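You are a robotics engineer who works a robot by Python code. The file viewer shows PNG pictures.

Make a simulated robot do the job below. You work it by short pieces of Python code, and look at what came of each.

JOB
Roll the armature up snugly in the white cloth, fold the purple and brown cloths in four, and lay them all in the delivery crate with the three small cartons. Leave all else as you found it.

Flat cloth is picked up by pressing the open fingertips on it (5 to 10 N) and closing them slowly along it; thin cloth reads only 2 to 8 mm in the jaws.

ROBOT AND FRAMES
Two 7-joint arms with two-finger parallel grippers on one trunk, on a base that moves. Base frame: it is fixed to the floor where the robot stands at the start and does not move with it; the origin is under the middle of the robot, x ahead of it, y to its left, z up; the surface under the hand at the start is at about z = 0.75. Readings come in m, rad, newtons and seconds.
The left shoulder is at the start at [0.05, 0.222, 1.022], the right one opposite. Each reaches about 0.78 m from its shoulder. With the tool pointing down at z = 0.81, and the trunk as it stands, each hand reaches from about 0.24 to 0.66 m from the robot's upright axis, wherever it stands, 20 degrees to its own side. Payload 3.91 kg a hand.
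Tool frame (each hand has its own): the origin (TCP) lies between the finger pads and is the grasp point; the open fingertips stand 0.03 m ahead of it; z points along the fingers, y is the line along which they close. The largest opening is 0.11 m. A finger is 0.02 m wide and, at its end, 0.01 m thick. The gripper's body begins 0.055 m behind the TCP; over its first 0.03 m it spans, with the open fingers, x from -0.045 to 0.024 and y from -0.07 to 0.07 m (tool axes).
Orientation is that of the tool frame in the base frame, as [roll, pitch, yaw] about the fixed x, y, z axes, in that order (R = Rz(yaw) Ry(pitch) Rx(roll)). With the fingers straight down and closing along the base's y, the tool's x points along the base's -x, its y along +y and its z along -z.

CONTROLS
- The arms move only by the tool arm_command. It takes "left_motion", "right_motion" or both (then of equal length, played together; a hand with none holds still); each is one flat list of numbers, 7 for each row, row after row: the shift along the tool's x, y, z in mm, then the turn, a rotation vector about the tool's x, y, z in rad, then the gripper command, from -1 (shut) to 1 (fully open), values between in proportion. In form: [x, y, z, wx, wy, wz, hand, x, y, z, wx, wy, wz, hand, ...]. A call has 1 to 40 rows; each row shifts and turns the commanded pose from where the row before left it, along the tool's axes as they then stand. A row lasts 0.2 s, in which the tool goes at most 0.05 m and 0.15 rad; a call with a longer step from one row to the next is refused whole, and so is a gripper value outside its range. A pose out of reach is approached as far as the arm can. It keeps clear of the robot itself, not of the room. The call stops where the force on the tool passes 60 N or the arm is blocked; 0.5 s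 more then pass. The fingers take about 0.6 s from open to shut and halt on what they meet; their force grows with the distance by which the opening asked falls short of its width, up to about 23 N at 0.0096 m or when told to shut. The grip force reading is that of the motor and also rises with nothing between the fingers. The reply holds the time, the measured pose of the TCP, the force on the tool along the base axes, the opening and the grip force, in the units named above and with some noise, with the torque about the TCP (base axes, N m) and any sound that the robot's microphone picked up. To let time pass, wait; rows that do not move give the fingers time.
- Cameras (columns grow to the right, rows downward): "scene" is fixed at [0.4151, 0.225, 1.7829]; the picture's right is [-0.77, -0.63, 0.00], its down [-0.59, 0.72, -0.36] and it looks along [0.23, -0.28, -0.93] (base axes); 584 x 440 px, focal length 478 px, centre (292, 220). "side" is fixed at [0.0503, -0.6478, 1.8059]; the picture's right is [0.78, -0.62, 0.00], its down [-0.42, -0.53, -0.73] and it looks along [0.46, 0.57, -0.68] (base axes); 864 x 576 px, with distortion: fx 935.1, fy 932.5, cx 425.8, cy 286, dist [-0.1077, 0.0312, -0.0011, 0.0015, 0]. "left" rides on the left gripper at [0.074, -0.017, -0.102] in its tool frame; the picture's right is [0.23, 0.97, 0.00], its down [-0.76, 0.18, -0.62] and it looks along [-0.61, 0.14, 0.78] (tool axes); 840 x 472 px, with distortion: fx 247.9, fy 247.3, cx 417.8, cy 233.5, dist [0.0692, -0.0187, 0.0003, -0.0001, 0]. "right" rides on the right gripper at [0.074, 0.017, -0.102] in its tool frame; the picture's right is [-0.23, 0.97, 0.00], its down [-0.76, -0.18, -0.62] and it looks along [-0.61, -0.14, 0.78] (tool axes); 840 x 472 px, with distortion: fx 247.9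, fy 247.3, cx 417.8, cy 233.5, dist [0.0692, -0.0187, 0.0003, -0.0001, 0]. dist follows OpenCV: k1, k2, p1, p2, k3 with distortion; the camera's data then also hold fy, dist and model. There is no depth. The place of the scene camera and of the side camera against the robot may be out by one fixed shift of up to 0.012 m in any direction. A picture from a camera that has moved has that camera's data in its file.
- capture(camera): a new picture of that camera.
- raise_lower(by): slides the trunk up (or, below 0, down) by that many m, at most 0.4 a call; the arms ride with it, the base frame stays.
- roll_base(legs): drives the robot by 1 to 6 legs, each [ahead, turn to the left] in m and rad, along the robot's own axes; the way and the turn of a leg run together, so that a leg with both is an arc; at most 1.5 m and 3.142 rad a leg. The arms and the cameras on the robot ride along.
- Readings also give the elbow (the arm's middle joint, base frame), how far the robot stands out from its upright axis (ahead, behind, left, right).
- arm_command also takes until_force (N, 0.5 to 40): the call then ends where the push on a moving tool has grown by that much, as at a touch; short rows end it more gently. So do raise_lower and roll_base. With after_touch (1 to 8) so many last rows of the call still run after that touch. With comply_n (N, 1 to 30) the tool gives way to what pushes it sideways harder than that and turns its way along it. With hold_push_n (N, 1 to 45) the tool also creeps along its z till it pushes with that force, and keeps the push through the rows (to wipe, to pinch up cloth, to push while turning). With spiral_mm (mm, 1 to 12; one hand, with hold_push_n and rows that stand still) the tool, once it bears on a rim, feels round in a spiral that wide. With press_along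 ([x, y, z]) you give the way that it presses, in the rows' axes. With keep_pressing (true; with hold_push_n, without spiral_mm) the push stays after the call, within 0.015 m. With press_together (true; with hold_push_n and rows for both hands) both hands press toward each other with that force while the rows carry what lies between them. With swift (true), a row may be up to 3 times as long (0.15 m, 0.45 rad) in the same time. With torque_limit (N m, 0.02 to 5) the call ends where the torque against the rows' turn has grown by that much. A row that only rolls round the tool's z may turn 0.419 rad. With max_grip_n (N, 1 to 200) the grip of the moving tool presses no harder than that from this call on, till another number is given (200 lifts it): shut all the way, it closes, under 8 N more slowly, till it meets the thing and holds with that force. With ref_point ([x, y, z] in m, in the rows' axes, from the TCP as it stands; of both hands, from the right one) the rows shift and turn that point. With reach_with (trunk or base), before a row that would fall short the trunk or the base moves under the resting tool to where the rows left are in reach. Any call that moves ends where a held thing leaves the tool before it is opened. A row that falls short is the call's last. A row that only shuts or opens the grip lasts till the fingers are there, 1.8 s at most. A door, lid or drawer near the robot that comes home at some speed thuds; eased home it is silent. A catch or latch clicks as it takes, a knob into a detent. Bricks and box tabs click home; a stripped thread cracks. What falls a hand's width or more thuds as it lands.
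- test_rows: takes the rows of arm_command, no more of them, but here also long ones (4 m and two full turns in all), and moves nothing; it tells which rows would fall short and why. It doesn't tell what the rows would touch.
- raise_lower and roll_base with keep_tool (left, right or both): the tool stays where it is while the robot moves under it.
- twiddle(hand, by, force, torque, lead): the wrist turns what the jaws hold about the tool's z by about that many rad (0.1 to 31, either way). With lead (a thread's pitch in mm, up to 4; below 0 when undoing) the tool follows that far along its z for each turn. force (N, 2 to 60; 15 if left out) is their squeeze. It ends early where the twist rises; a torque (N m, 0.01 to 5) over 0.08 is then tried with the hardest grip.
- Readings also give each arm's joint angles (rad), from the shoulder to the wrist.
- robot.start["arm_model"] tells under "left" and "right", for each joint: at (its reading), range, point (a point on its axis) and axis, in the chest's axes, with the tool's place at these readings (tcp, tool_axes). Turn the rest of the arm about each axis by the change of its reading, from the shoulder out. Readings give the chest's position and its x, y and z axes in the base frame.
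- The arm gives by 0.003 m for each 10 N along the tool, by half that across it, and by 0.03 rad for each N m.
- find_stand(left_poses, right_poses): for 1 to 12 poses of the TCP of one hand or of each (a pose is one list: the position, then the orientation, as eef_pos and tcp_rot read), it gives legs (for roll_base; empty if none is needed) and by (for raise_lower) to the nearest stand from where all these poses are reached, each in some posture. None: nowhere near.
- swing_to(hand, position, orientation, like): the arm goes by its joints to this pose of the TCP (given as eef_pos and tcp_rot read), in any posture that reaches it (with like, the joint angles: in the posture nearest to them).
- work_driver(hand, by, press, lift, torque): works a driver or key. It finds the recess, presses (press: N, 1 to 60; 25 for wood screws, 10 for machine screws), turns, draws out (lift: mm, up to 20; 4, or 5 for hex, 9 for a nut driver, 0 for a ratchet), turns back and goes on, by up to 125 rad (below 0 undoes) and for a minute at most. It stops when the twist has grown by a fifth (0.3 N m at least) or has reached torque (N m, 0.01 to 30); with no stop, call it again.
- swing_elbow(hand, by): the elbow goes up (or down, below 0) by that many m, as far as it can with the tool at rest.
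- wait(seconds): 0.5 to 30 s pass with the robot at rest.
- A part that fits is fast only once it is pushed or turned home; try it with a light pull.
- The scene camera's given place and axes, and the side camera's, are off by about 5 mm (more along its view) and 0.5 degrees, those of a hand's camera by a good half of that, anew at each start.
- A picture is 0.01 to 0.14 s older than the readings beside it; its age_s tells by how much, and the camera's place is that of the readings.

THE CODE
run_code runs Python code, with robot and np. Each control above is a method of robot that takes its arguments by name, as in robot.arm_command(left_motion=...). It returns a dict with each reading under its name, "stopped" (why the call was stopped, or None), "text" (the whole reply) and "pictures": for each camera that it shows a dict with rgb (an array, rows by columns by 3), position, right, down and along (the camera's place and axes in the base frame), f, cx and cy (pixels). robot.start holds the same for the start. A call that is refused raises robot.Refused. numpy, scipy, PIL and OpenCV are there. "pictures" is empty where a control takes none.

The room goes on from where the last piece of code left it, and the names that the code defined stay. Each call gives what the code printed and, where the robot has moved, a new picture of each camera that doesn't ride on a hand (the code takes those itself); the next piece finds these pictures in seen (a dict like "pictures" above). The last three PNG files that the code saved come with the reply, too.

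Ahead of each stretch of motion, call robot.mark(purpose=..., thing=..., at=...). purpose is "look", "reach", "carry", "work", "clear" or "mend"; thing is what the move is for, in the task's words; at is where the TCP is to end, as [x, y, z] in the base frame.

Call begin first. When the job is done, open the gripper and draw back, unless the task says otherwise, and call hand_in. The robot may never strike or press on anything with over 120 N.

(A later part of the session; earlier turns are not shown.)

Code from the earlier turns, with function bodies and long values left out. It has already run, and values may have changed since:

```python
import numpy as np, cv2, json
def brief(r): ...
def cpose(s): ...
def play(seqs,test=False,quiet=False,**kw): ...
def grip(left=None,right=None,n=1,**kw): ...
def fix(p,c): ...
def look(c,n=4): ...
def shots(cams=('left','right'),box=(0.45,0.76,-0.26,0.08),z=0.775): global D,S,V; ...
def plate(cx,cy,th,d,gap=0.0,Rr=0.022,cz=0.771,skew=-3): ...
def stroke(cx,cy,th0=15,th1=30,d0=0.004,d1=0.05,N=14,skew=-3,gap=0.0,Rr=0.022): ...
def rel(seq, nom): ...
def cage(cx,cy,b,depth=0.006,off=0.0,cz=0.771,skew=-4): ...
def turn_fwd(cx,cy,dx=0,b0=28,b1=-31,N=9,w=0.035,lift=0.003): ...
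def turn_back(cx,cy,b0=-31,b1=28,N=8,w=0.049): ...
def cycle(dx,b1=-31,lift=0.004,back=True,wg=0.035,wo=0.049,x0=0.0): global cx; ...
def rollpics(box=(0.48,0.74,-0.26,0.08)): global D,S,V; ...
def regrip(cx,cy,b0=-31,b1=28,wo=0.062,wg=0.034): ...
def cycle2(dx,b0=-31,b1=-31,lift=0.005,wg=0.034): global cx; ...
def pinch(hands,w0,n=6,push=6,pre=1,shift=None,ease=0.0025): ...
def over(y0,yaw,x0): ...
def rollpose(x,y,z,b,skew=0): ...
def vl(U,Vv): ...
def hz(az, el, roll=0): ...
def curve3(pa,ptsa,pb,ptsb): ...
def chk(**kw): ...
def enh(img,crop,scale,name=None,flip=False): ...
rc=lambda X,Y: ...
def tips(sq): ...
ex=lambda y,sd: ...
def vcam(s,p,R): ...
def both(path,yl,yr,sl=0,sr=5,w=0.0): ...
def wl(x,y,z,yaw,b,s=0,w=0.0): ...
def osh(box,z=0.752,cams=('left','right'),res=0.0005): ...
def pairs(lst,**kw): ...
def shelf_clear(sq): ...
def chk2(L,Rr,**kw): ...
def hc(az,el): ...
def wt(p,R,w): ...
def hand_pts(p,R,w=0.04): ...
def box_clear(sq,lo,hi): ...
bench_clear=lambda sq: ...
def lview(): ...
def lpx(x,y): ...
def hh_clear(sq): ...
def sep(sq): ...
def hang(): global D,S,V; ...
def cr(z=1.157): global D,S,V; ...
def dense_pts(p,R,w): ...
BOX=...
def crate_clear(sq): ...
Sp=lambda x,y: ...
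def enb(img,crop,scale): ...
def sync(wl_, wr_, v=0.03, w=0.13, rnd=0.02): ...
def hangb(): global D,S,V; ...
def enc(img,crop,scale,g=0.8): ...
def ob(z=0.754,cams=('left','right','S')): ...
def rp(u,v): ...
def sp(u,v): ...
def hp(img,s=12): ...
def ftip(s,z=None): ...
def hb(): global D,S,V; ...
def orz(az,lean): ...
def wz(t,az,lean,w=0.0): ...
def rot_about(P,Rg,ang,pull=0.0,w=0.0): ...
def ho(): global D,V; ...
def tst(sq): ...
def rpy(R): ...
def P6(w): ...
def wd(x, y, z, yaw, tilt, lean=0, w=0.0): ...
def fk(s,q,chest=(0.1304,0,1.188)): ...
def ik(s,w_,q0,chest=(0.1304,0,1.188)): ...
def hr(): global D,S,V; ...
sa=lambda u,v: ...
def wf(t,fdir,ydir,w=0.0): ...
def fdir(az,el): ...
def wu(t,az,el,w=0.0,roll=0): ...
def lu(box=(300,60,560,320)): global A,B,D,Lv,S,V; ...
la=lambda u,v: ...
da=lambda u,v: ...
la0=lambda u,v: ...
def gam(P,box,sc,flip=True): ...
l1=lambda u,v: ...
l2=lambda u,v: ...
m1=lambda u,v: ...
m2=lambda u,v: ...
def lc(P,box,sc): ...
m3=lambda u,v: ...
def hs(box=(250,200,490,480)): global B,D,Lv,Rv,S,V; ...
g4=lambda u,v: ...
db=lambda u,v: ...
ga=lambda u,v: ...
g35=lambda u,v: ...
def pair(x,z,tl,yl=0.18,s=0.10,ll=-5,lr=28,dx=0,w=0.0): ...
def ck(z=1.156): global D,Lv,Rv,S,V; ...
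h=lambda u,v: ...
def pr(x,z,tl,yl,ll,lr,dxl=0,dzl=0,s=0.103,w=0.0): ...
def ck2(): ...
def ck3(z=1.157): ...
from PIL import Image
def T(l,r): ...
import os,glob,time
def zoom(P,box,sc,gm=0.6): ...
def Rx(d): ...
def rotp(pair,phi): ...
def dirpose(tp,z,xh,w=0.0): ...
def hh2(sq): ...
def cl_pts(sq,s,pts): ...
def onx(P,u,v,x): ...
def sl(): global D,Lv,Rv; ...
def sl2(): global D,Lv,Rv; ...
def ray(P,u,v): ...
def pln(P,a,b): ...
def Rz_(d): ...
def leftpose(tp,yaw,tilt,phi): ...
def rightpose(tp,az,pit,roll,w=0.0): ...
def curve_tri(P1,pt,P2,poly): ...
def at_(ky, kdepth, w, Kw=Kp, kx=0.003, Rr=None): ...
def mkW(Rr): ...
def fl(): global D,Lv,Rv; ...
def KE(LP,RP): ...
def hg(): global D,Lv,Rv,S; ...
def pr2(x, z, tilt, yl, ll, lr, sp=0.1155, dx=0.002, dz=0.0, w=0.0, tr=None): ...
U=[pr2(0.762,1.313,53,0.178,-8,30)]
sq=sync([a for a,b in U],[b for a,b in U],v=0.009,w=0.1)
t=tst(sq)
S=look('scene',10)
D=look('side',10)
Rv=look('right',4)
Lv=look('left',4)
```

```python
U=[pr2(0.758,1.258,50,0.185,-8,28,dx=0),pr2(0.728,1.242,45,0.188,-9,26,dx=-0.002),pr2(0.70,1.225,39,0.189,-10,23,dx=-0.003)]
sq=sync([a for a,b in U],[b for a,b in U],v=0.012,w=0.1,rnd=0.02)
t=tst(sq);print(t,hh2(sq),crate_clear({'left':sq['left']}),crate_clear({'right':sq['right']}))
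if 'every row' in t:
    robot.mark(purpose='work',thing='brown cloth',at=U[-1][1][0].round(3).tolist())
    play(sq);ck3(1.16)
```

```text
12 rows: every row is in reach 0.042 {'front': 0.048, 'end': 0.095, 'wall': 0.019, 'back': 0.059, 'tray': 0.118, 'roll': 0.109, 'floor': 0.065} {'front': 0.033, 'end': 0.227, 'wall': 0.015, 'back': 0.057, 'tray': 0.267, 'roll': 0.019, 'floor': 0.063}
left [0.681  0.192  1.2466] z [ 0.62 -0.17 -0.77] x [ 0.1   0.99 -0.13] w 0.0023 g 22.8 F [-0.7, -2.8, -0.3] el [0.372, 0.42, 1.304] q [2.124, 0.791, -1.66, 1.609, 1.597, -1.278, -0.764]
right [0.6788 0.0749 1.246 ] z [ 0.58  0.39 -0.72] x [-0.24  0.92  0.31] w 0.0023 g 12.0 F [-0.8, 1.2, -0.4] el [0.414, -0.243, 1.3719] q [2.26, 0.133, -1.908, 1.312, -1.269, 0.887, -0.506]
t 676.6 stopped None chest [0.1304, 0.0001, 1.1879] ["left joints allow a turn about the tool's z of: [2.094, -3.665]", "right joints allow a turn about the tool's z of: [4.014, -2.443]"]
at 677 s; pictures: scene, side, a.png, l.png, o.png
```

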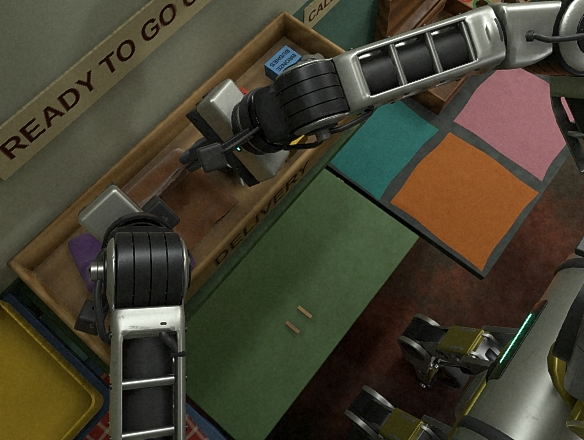

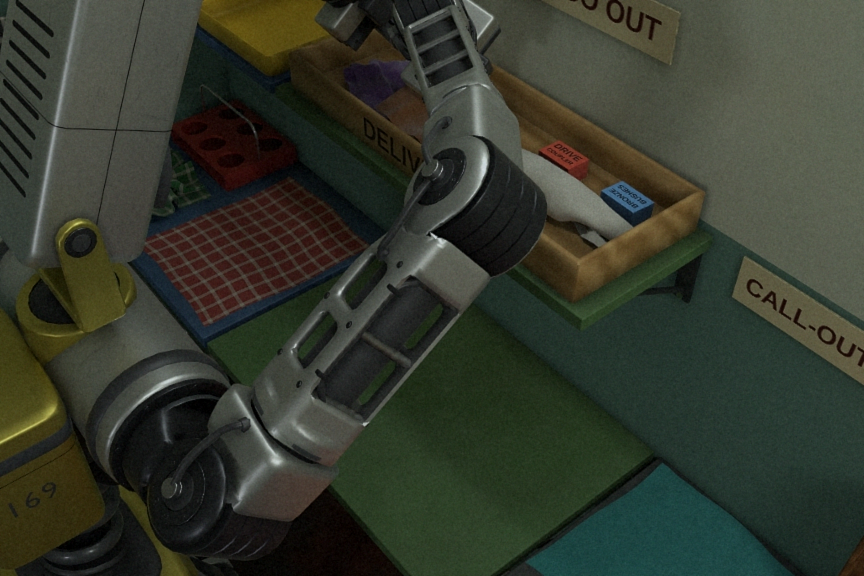

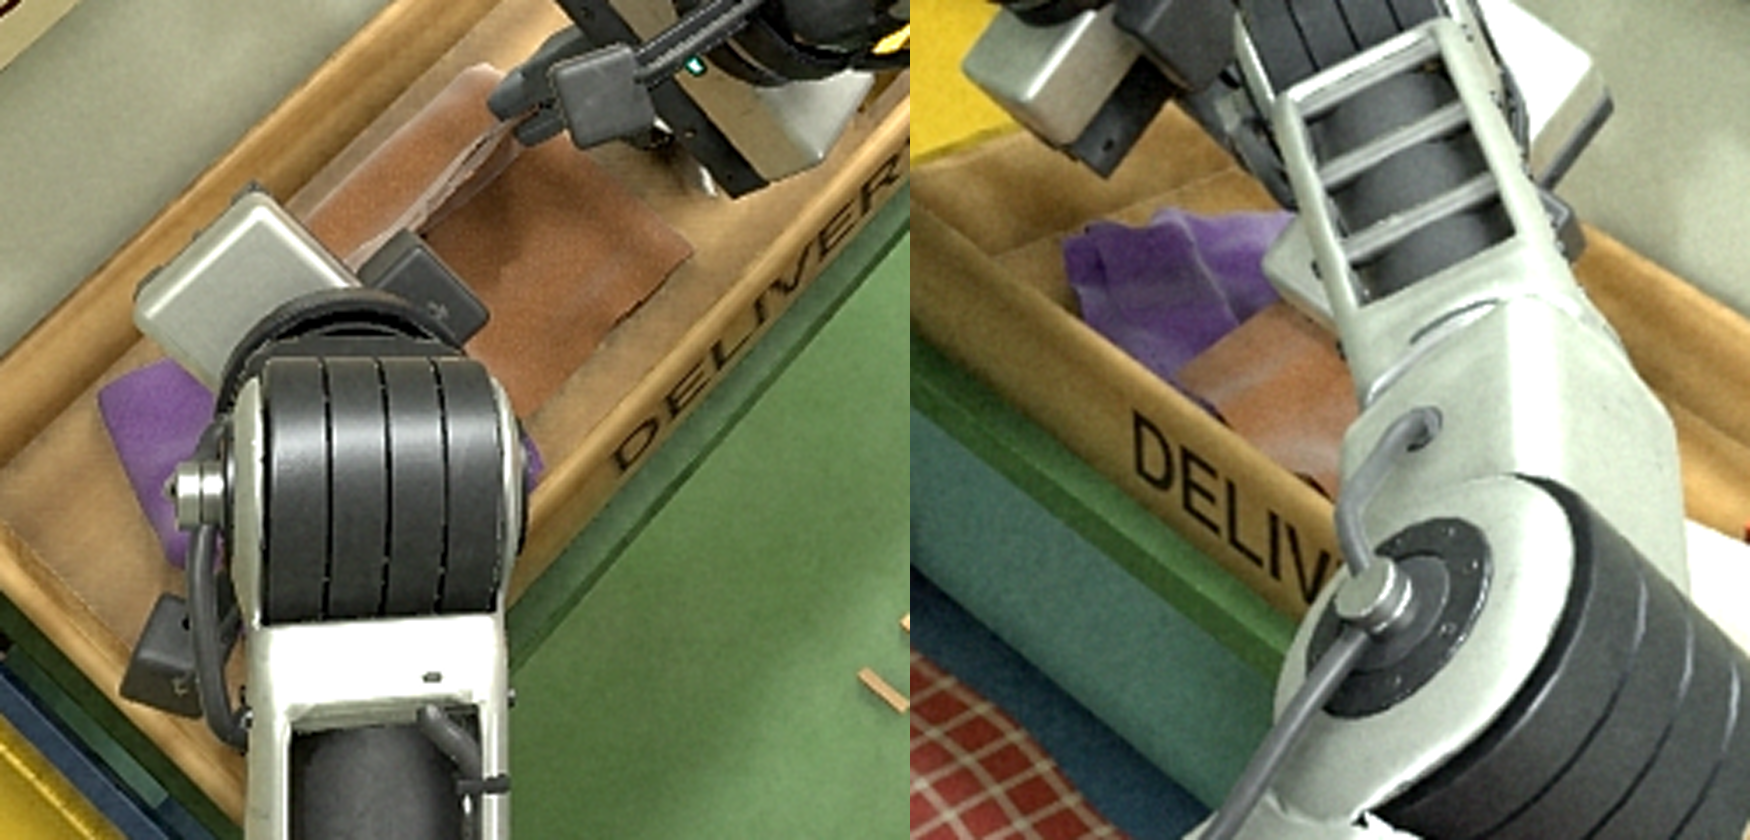

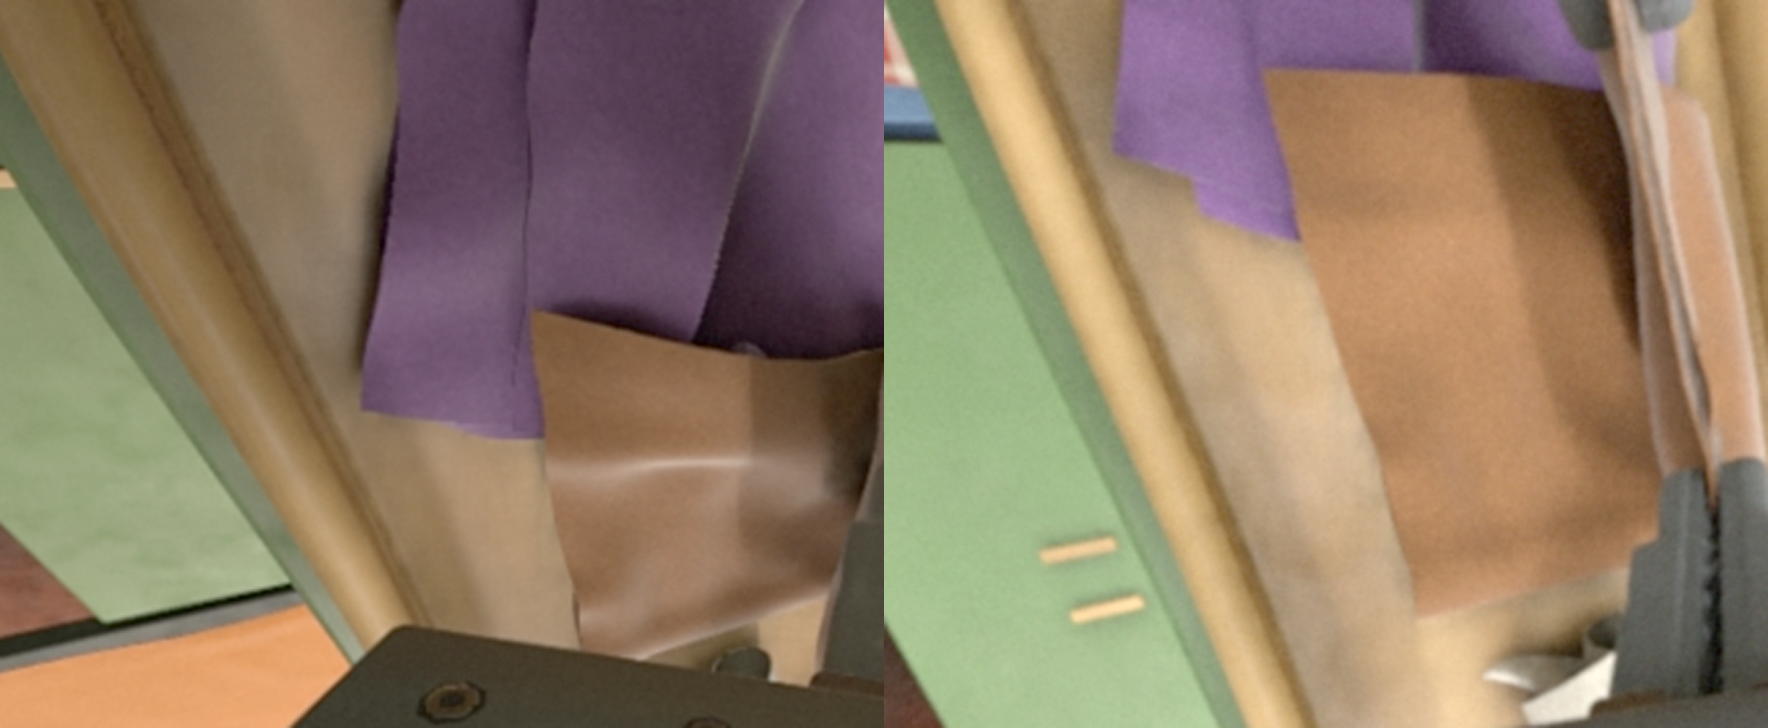

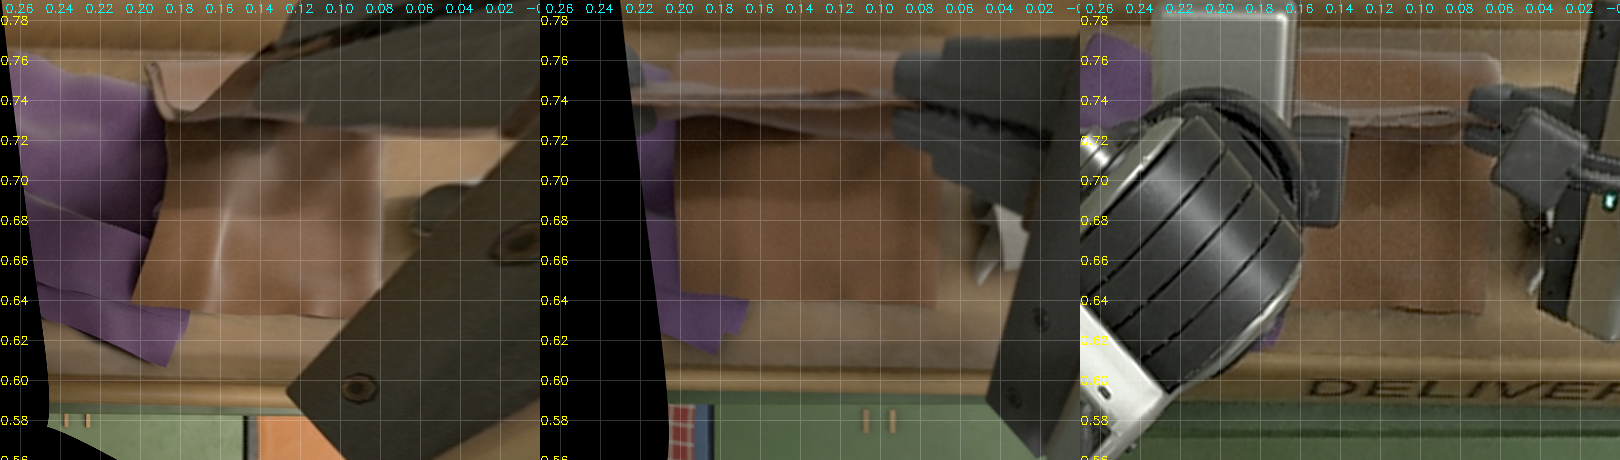

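```python
U=[pr2(0.678,1.205,33,0.19,-10,20,dx=-0.003,dz=-0.003),pr2(0.666,1.183,28,0.19,-10,18,dx=-0.003,dz=-0.006)]
sq=sync([a for a,b in U],[b for a,b in U],v=0.009,w=0.08,rnd=0.02)
t=tst(sq);print(t,hh2(sq),crate_clear({'left':sq['left']}),crate_clear({'right':sq['right']}))
if 'every row' in t:
    robot.mark(purpose='work',thing='brown cloth',at=U[-1][1][0].round(3).tolist())
    play(sq);ck3(1.162)
    Image.fromarray(np.hstack([np.array(zoom(Lv,(240,40,560,290),3)),np.array(zoom(Rv,(240,40,560,290),3))])).save('l.png')
```

```text
8 rows: every row is in reach 0.029 {'front': 0.027, 'end': 0.069, 'wall': 0.082, 'back': 0.08, 'tray': 0.095, 'roll': 0.119, 'floor': 0.025} {'front': 0.01, 'end': 0.208, 'wall': 0.077, 'back': 0.081, 'tray': 0.247, 'roll': 0.007, 'floor': 0.016}
left [0.6519 0.1921 1.2078] z [ 0.46 -0.17 -0.87] x [ 0.08  0.99 -0.15] w 0.0023 g 23.5 F [-0.6, -2.3, -1.1] el [0.37, 0.424, 1.298] q [2.107, 0.81, -1.689, 1.648, 1.719, -1.361, -0.75]
right [0.6497 0.0769 1.201 ] z [ 0.44  0.31 -0.84] x [-0.14  0.95  0.28] w 0.0023 g 11.4 F [-1.2, 4.1, 0.2] el [0.421, -0.233, 1.364] q [2.227, 0.098, -1.909, 1.333, -1.18, 1.014, -0.45]
t 678.6 stopped None chest [0.1305, -0.0001, 1.1877] ["left joints allow a turn about the tool's z of: [2.269, -4.014]", "right joints allow a turn about the tool's z of: [4.014, -2.618]"]
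at 679 s; pictures: scene, side, a.png, o.png, l.png
```

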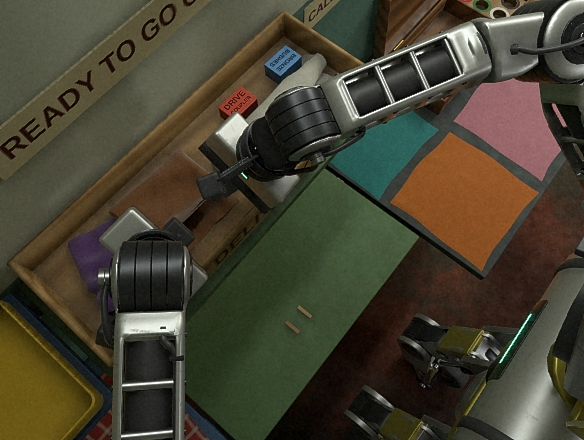

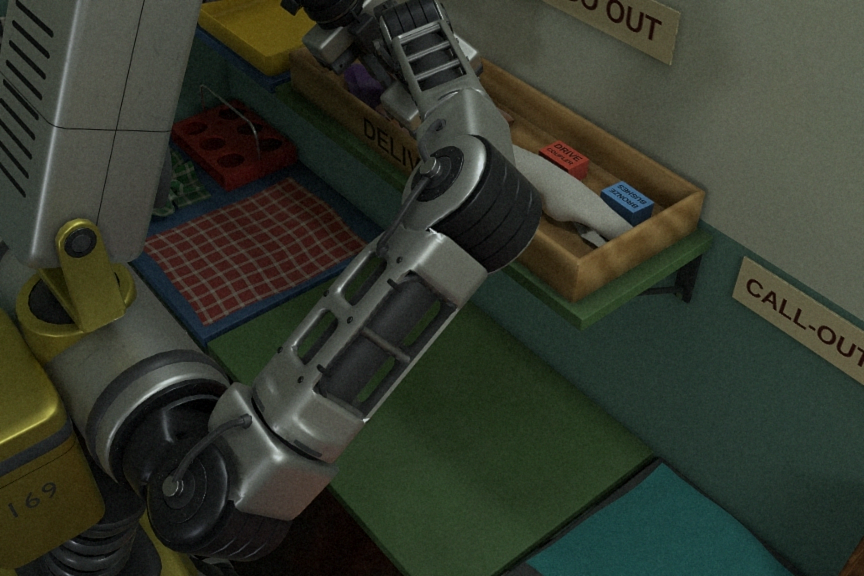

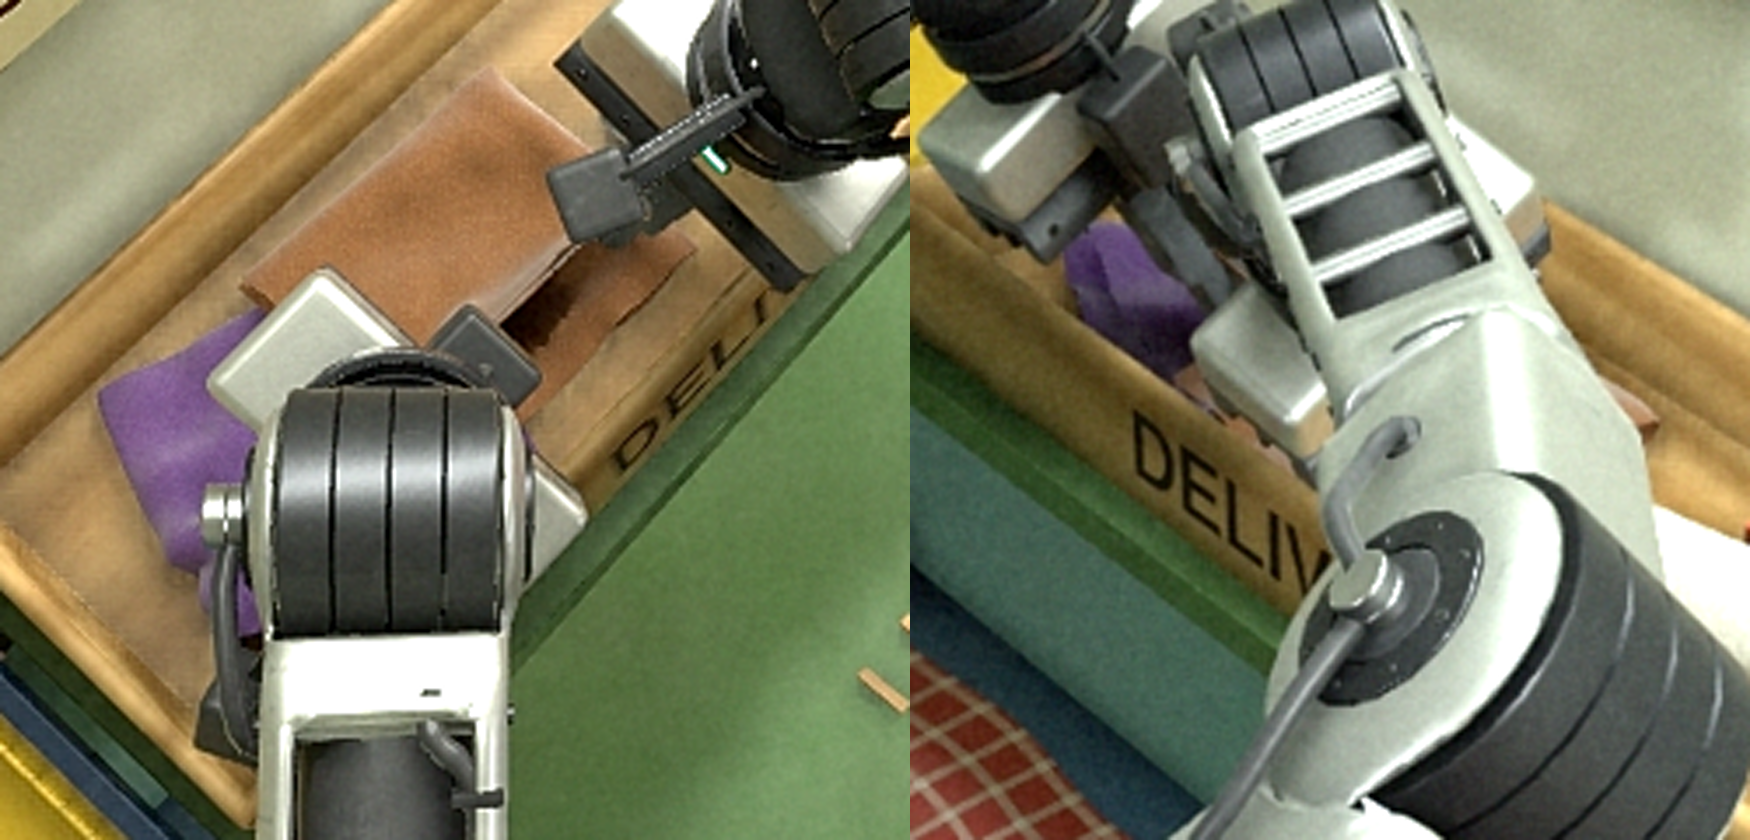

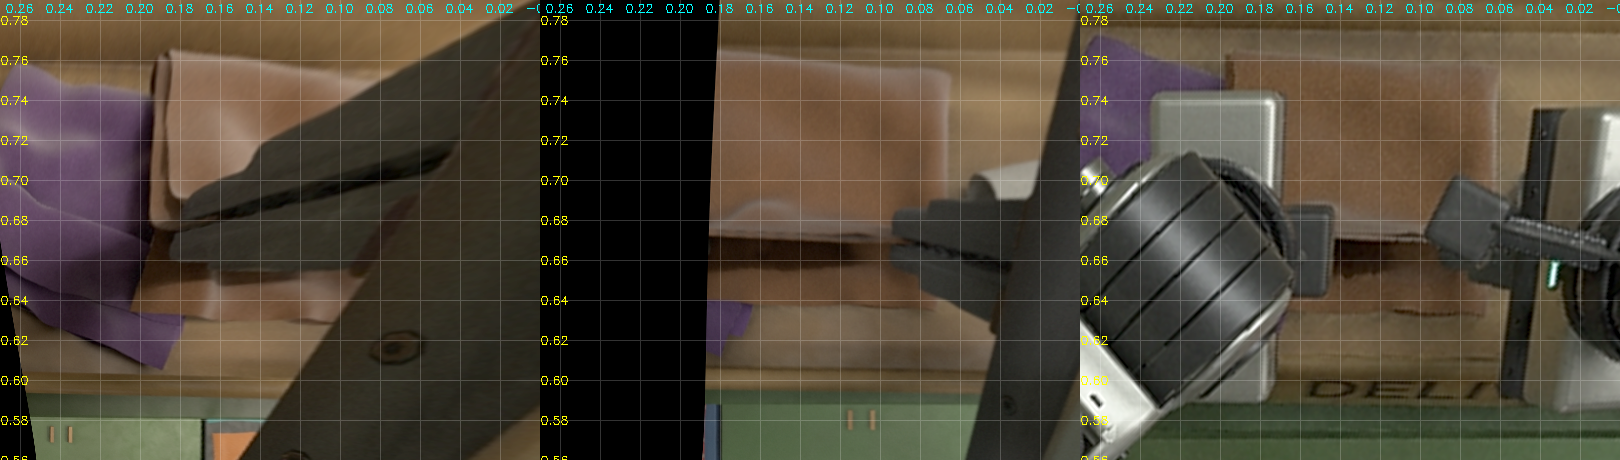

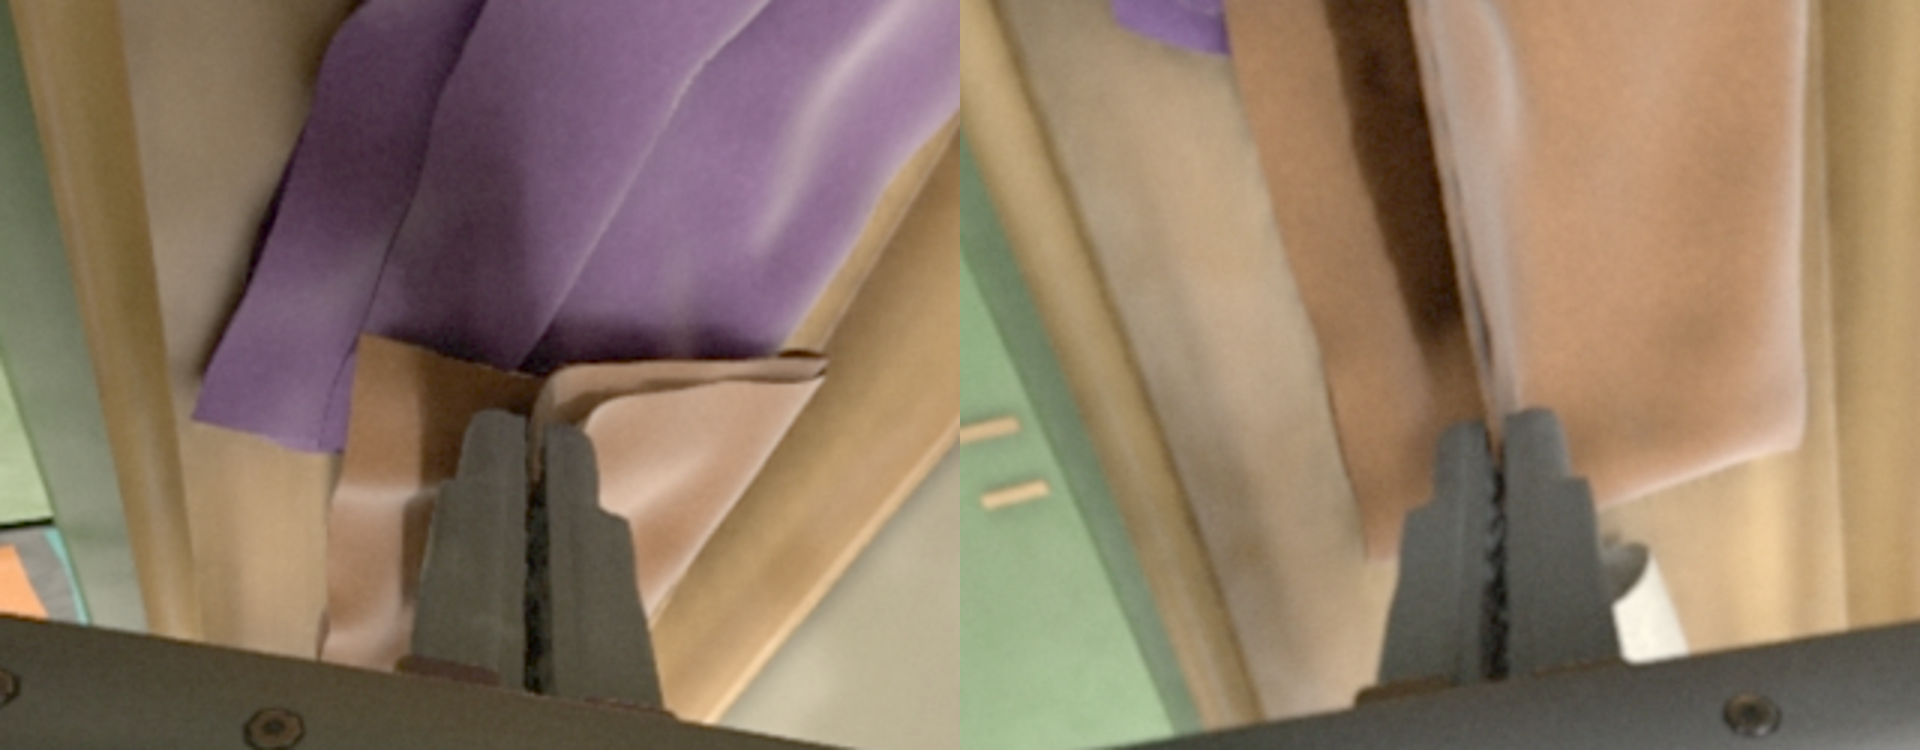

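```python
pl,Rl=cpose('left');p,R_=cpose('right')
def ret(p,R_,w): return [(p-0.02*R_[:,2]+np.array([-0.004,0,0.002]),R_,w),(p-0.045*R_[:,2]+np.array([-0.012,0,0.005]),R_,w),(p-0.075*R_[:,2]+np.array([-0.014,0,0.012]),R_,0.03)]
WL=ret(pl,Rl,0.014);WR=ret(p,R_,0.014)
sq=sync(WL,WR,v=0.014,w=0.1)
for s in sq: sq[s]=[(a,b,max(c,0.014)) for a,b,c in sq[s]]
t=tst(sq);print(t,hh2(sq),crate_clear({'left':sq['left']}),crate_clear({'right':sq['right']}))
if 'every row' in t:
    robot.mark(purpose='clear',thing='brown cloth',at=WR[-1][0].round(3).tolist())
    grip(left=0.014,right=0.014,quiet=True)
    play(sq);ck3(1.162)
    Image.fromarray(np.hstack([np.array(zoom(Lv,(240,20,560,270),3)),np.array(zoom(Rv,(240,20,560,270),3))])).save('l.png')
```

```text
9 rows: every row is in reach 0.032 {'front': 0.021, 'end': 0.073, 'wall': 0.101, 'back': 0.1, 'tray': 0.098, 'roll': 0.123, 'floor': 0.026} {'front': 0.013, 'end': 0.212, 'wall': 0.097, 'back': 0.102, 'tray': 0.25, 'roll': 0.008, 'floor': 0.017}
left [0.6031 0.2064 1.2855] z [ 0.46 -0.17 -0.87] x [ 0.08  0.99 -0.15] w 0.0302 g 0.1 F [-0.8, -0.2, -1.7] el [0.344, 0.432, 1.323] q [2.265, 0.848, -1.613, 1.653, 1.836, -1.548, -0.754]
right [0.6024 0.0523 1.2755] z [ 0.45  0.31 -0.84] x [-0.14  0.95  0.28] w 0.0296 g 0.1 F [0.7, -1.5, -1.3] el [0.389, -0.263, 1.398] q [2.375, 0.201, -1.812, 1.421, -1.103, 1.162, -0.44]
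t 686.8 stopped None chest [0.1303, -0.0, 1.1882] ["left joints allow a turn about the tool's z of: [2.269, -3.84]", "right joints allow a turn about the tool's z of: [4.014, -2.618]"]
at 687 s; pictures: scene, side, a.png, o.png, l.png
```

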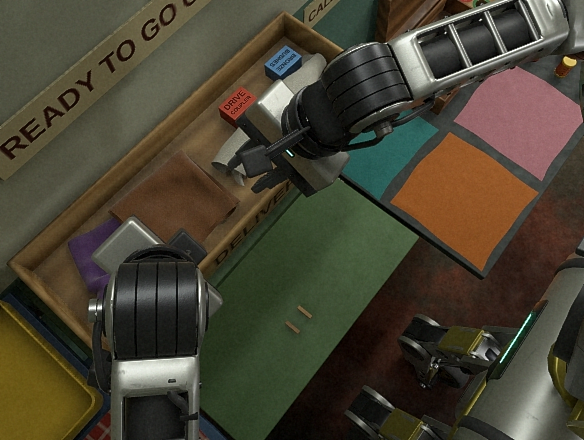

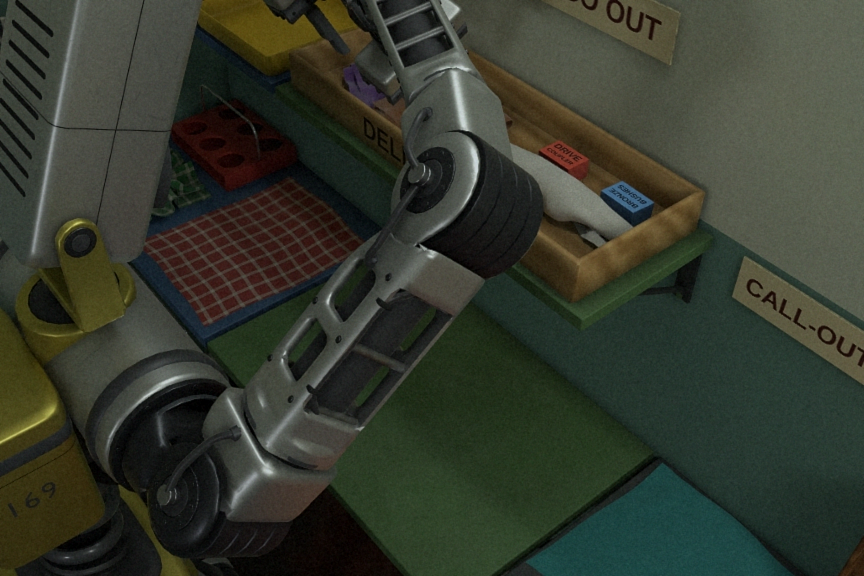

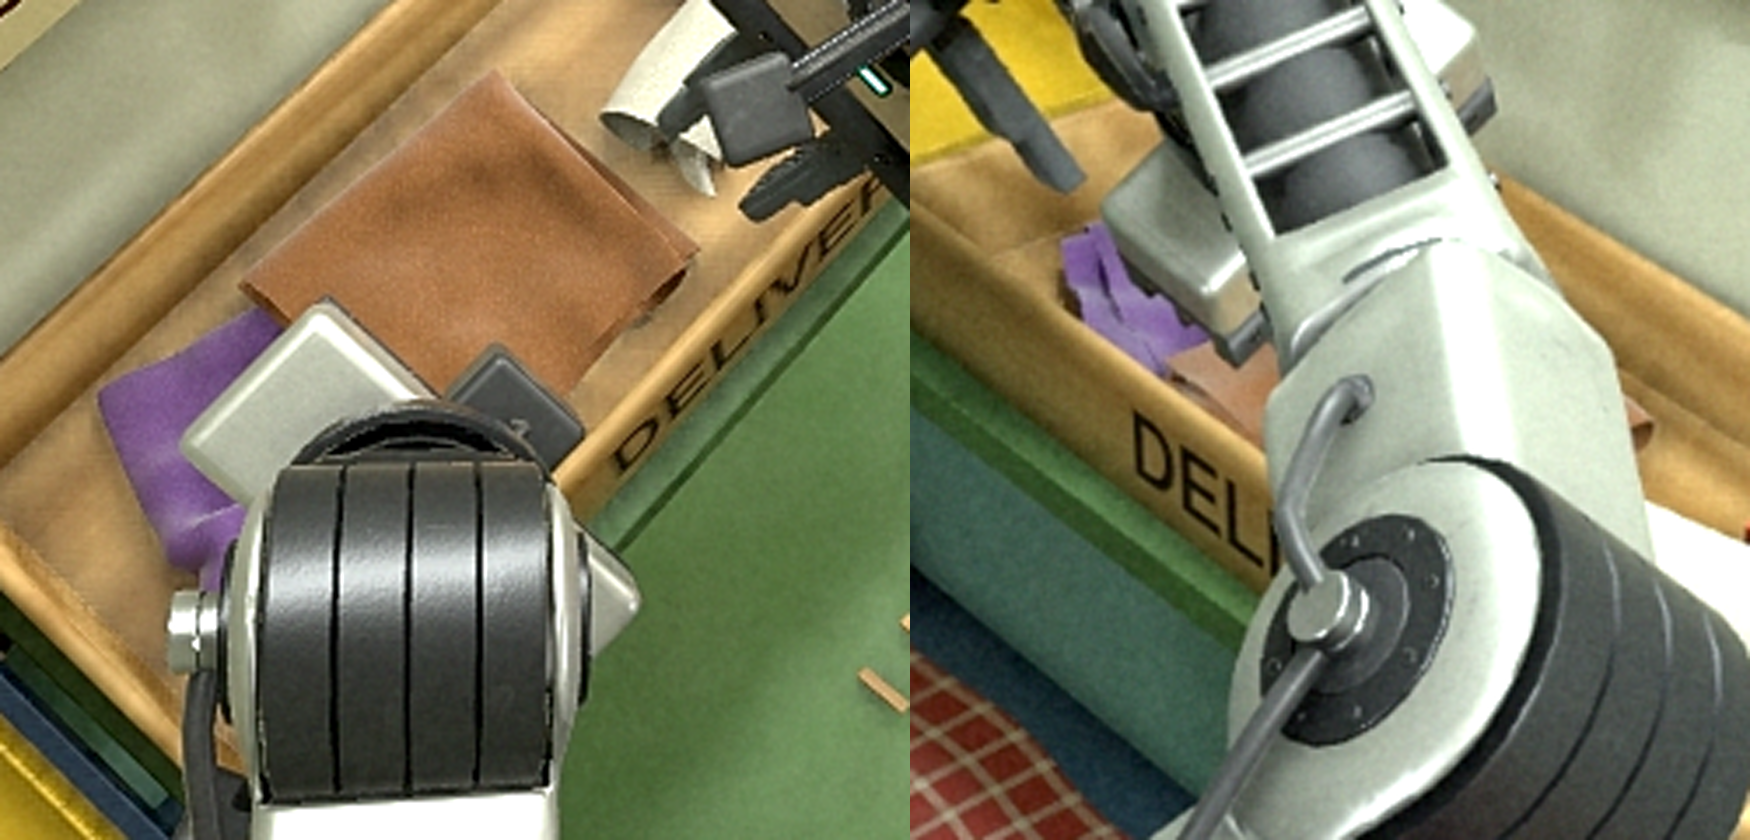

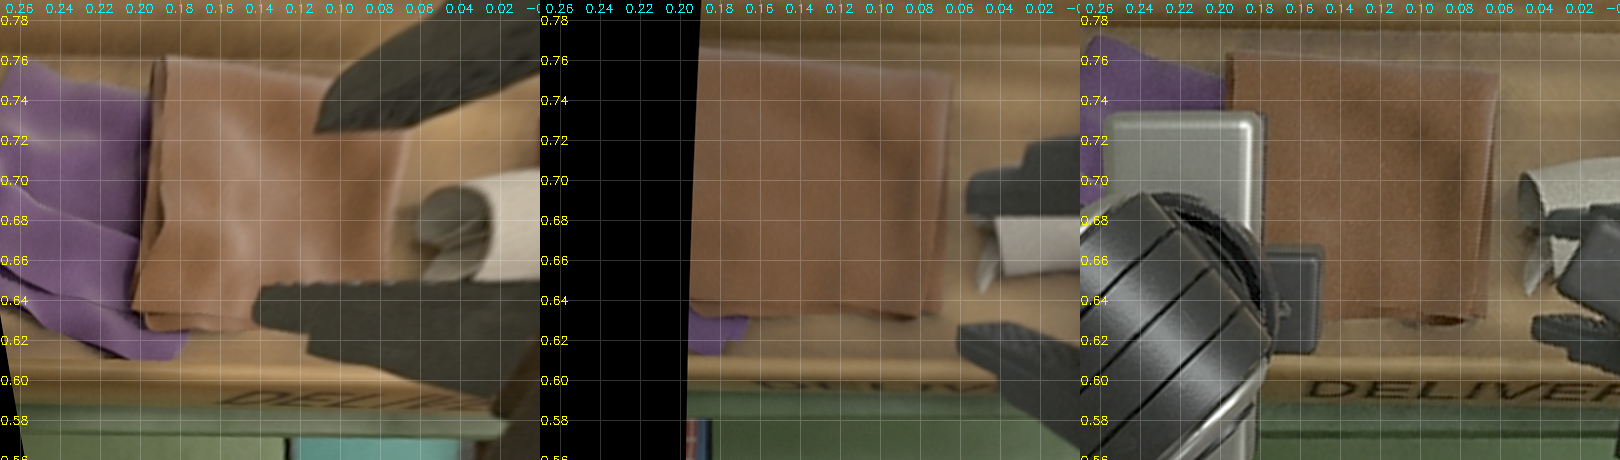

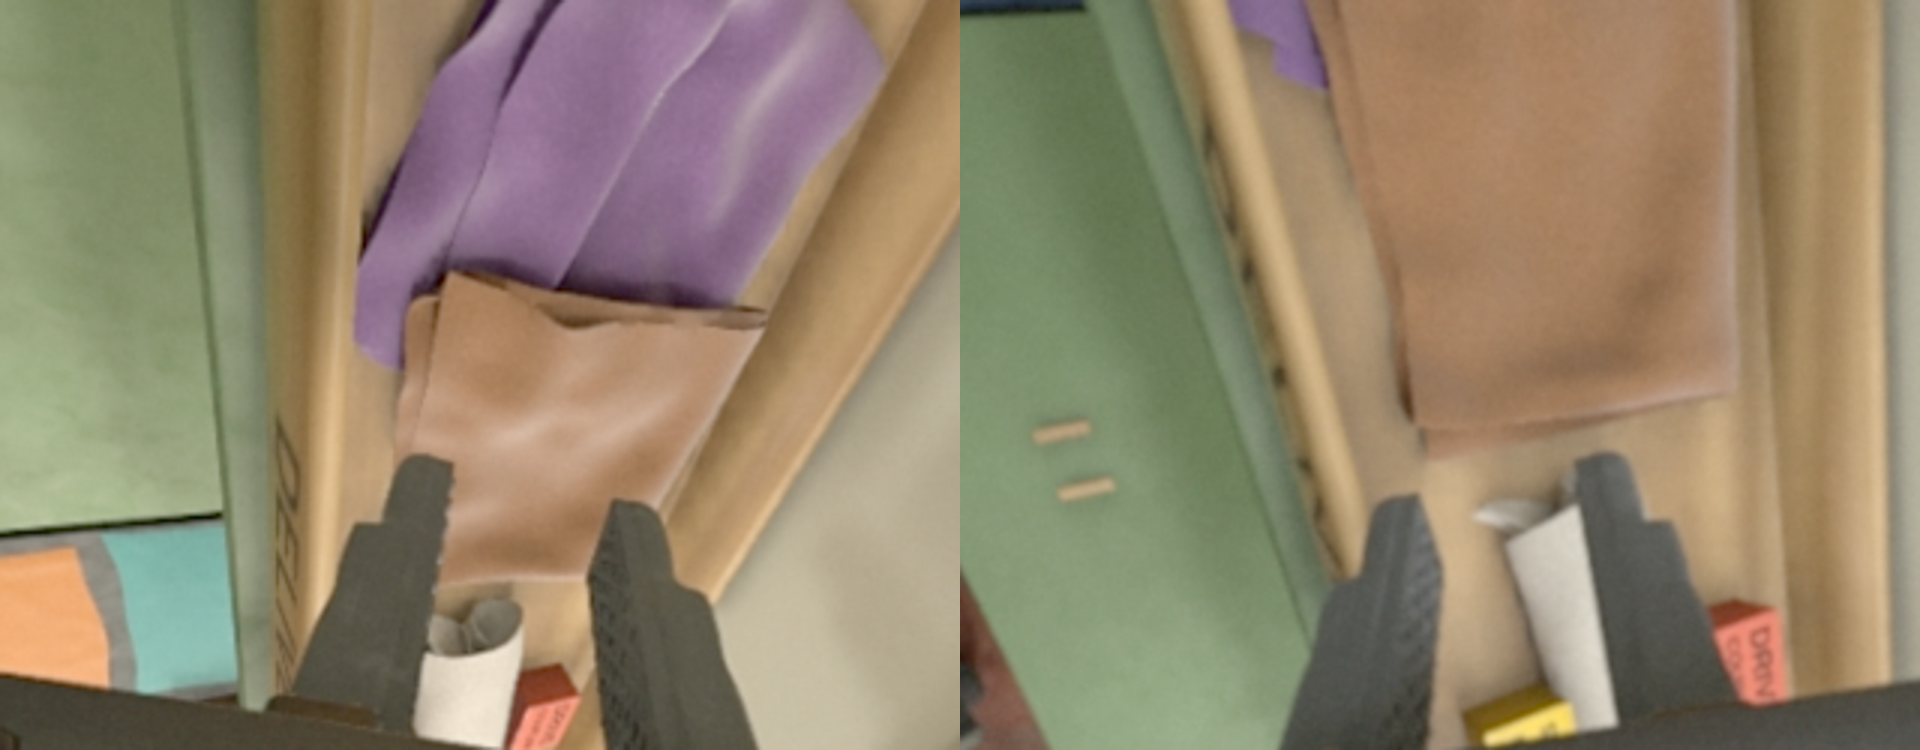

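```python
FL=wd(0.505,0.33,1.29,-90,38,-14,0.10);FR=wd(0.505,-0.10,1.29,-90,38,14,0.10)
sq=sync([FL],[FR],v=0.03,w=0.1)
t=tst(sq);print(t,hh2(sq),crate_clear({'left':sq['left']}),crate_clear({'right':sq['right']}),shelf_clear(sq))
if 'every row' in t:
    robot.mark(purpose='clear',thing='delivery crate',at=FR[0].round(3).tolist())
    play(sq)
    S=look('scene',8);D=look('side',8);Lv=look('left',3);Rv=look('right',3)
    zoom(S,(0,0,400,390),3).save('a.png');zoom(D,(270,0,730,320),3).save('b.png')
    Image.fromarray(np.vstack([np.array(zoom(Lv,(200,0,840,300),2)),np.array(zoom(Rv,(200,0,840,300),2))])).save('l.png')
```

```text
9 rows: every row is in reach 0.082 {'front': 0.052, 'end': 0.092, 'wall': 0.153, 'back': 0.164, 'tray': 0.111, 'roll': 0.159, 'floor': 0.095} {'front': 0.042, 'end': 0.264, 'wall': 0.149, 'back': 0.159, 'tray': 0.304, 'roll': 0.054, 'floor': 0.085} {'left': np.float64(0.12), 'right': np.float64(0.101)}
left [0.4864 0.3351 1.3132] z [ 0.59 -0.24 -0.77] x [ 0.14  0.97 -0.19] w 0.0998 g 0.1 F [1.2, -1.5, -2.7] el [0.23, 0.511, 1.246] q [2.398, 1.377, -1.429, 1.918, 1.915, -1.717, -0.963]
right [ 0.487  -0.1063  1.3126] z [ 0.59  0.25 -0.77] x [-0.15  0.97  0.2 ] w 0.1003 g 0.0 F [0.9, -3.3, 0.2] el [0.287, -0.419, 1.385] q [2.662, 0.784, -1.737, 2.042, -1.15, 1.328, -0.347]
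t 689.0 stopped None chest [0.1304, 0.0001, 1.1877] ["left joints allow a turn about the tool's z of: [1.92, -3.84]", "right joints allow a turn about the tool's z of: [3.491, -2.618]"]
at 689 s; pictures: scene, side, a.png, b.png, l.png
```

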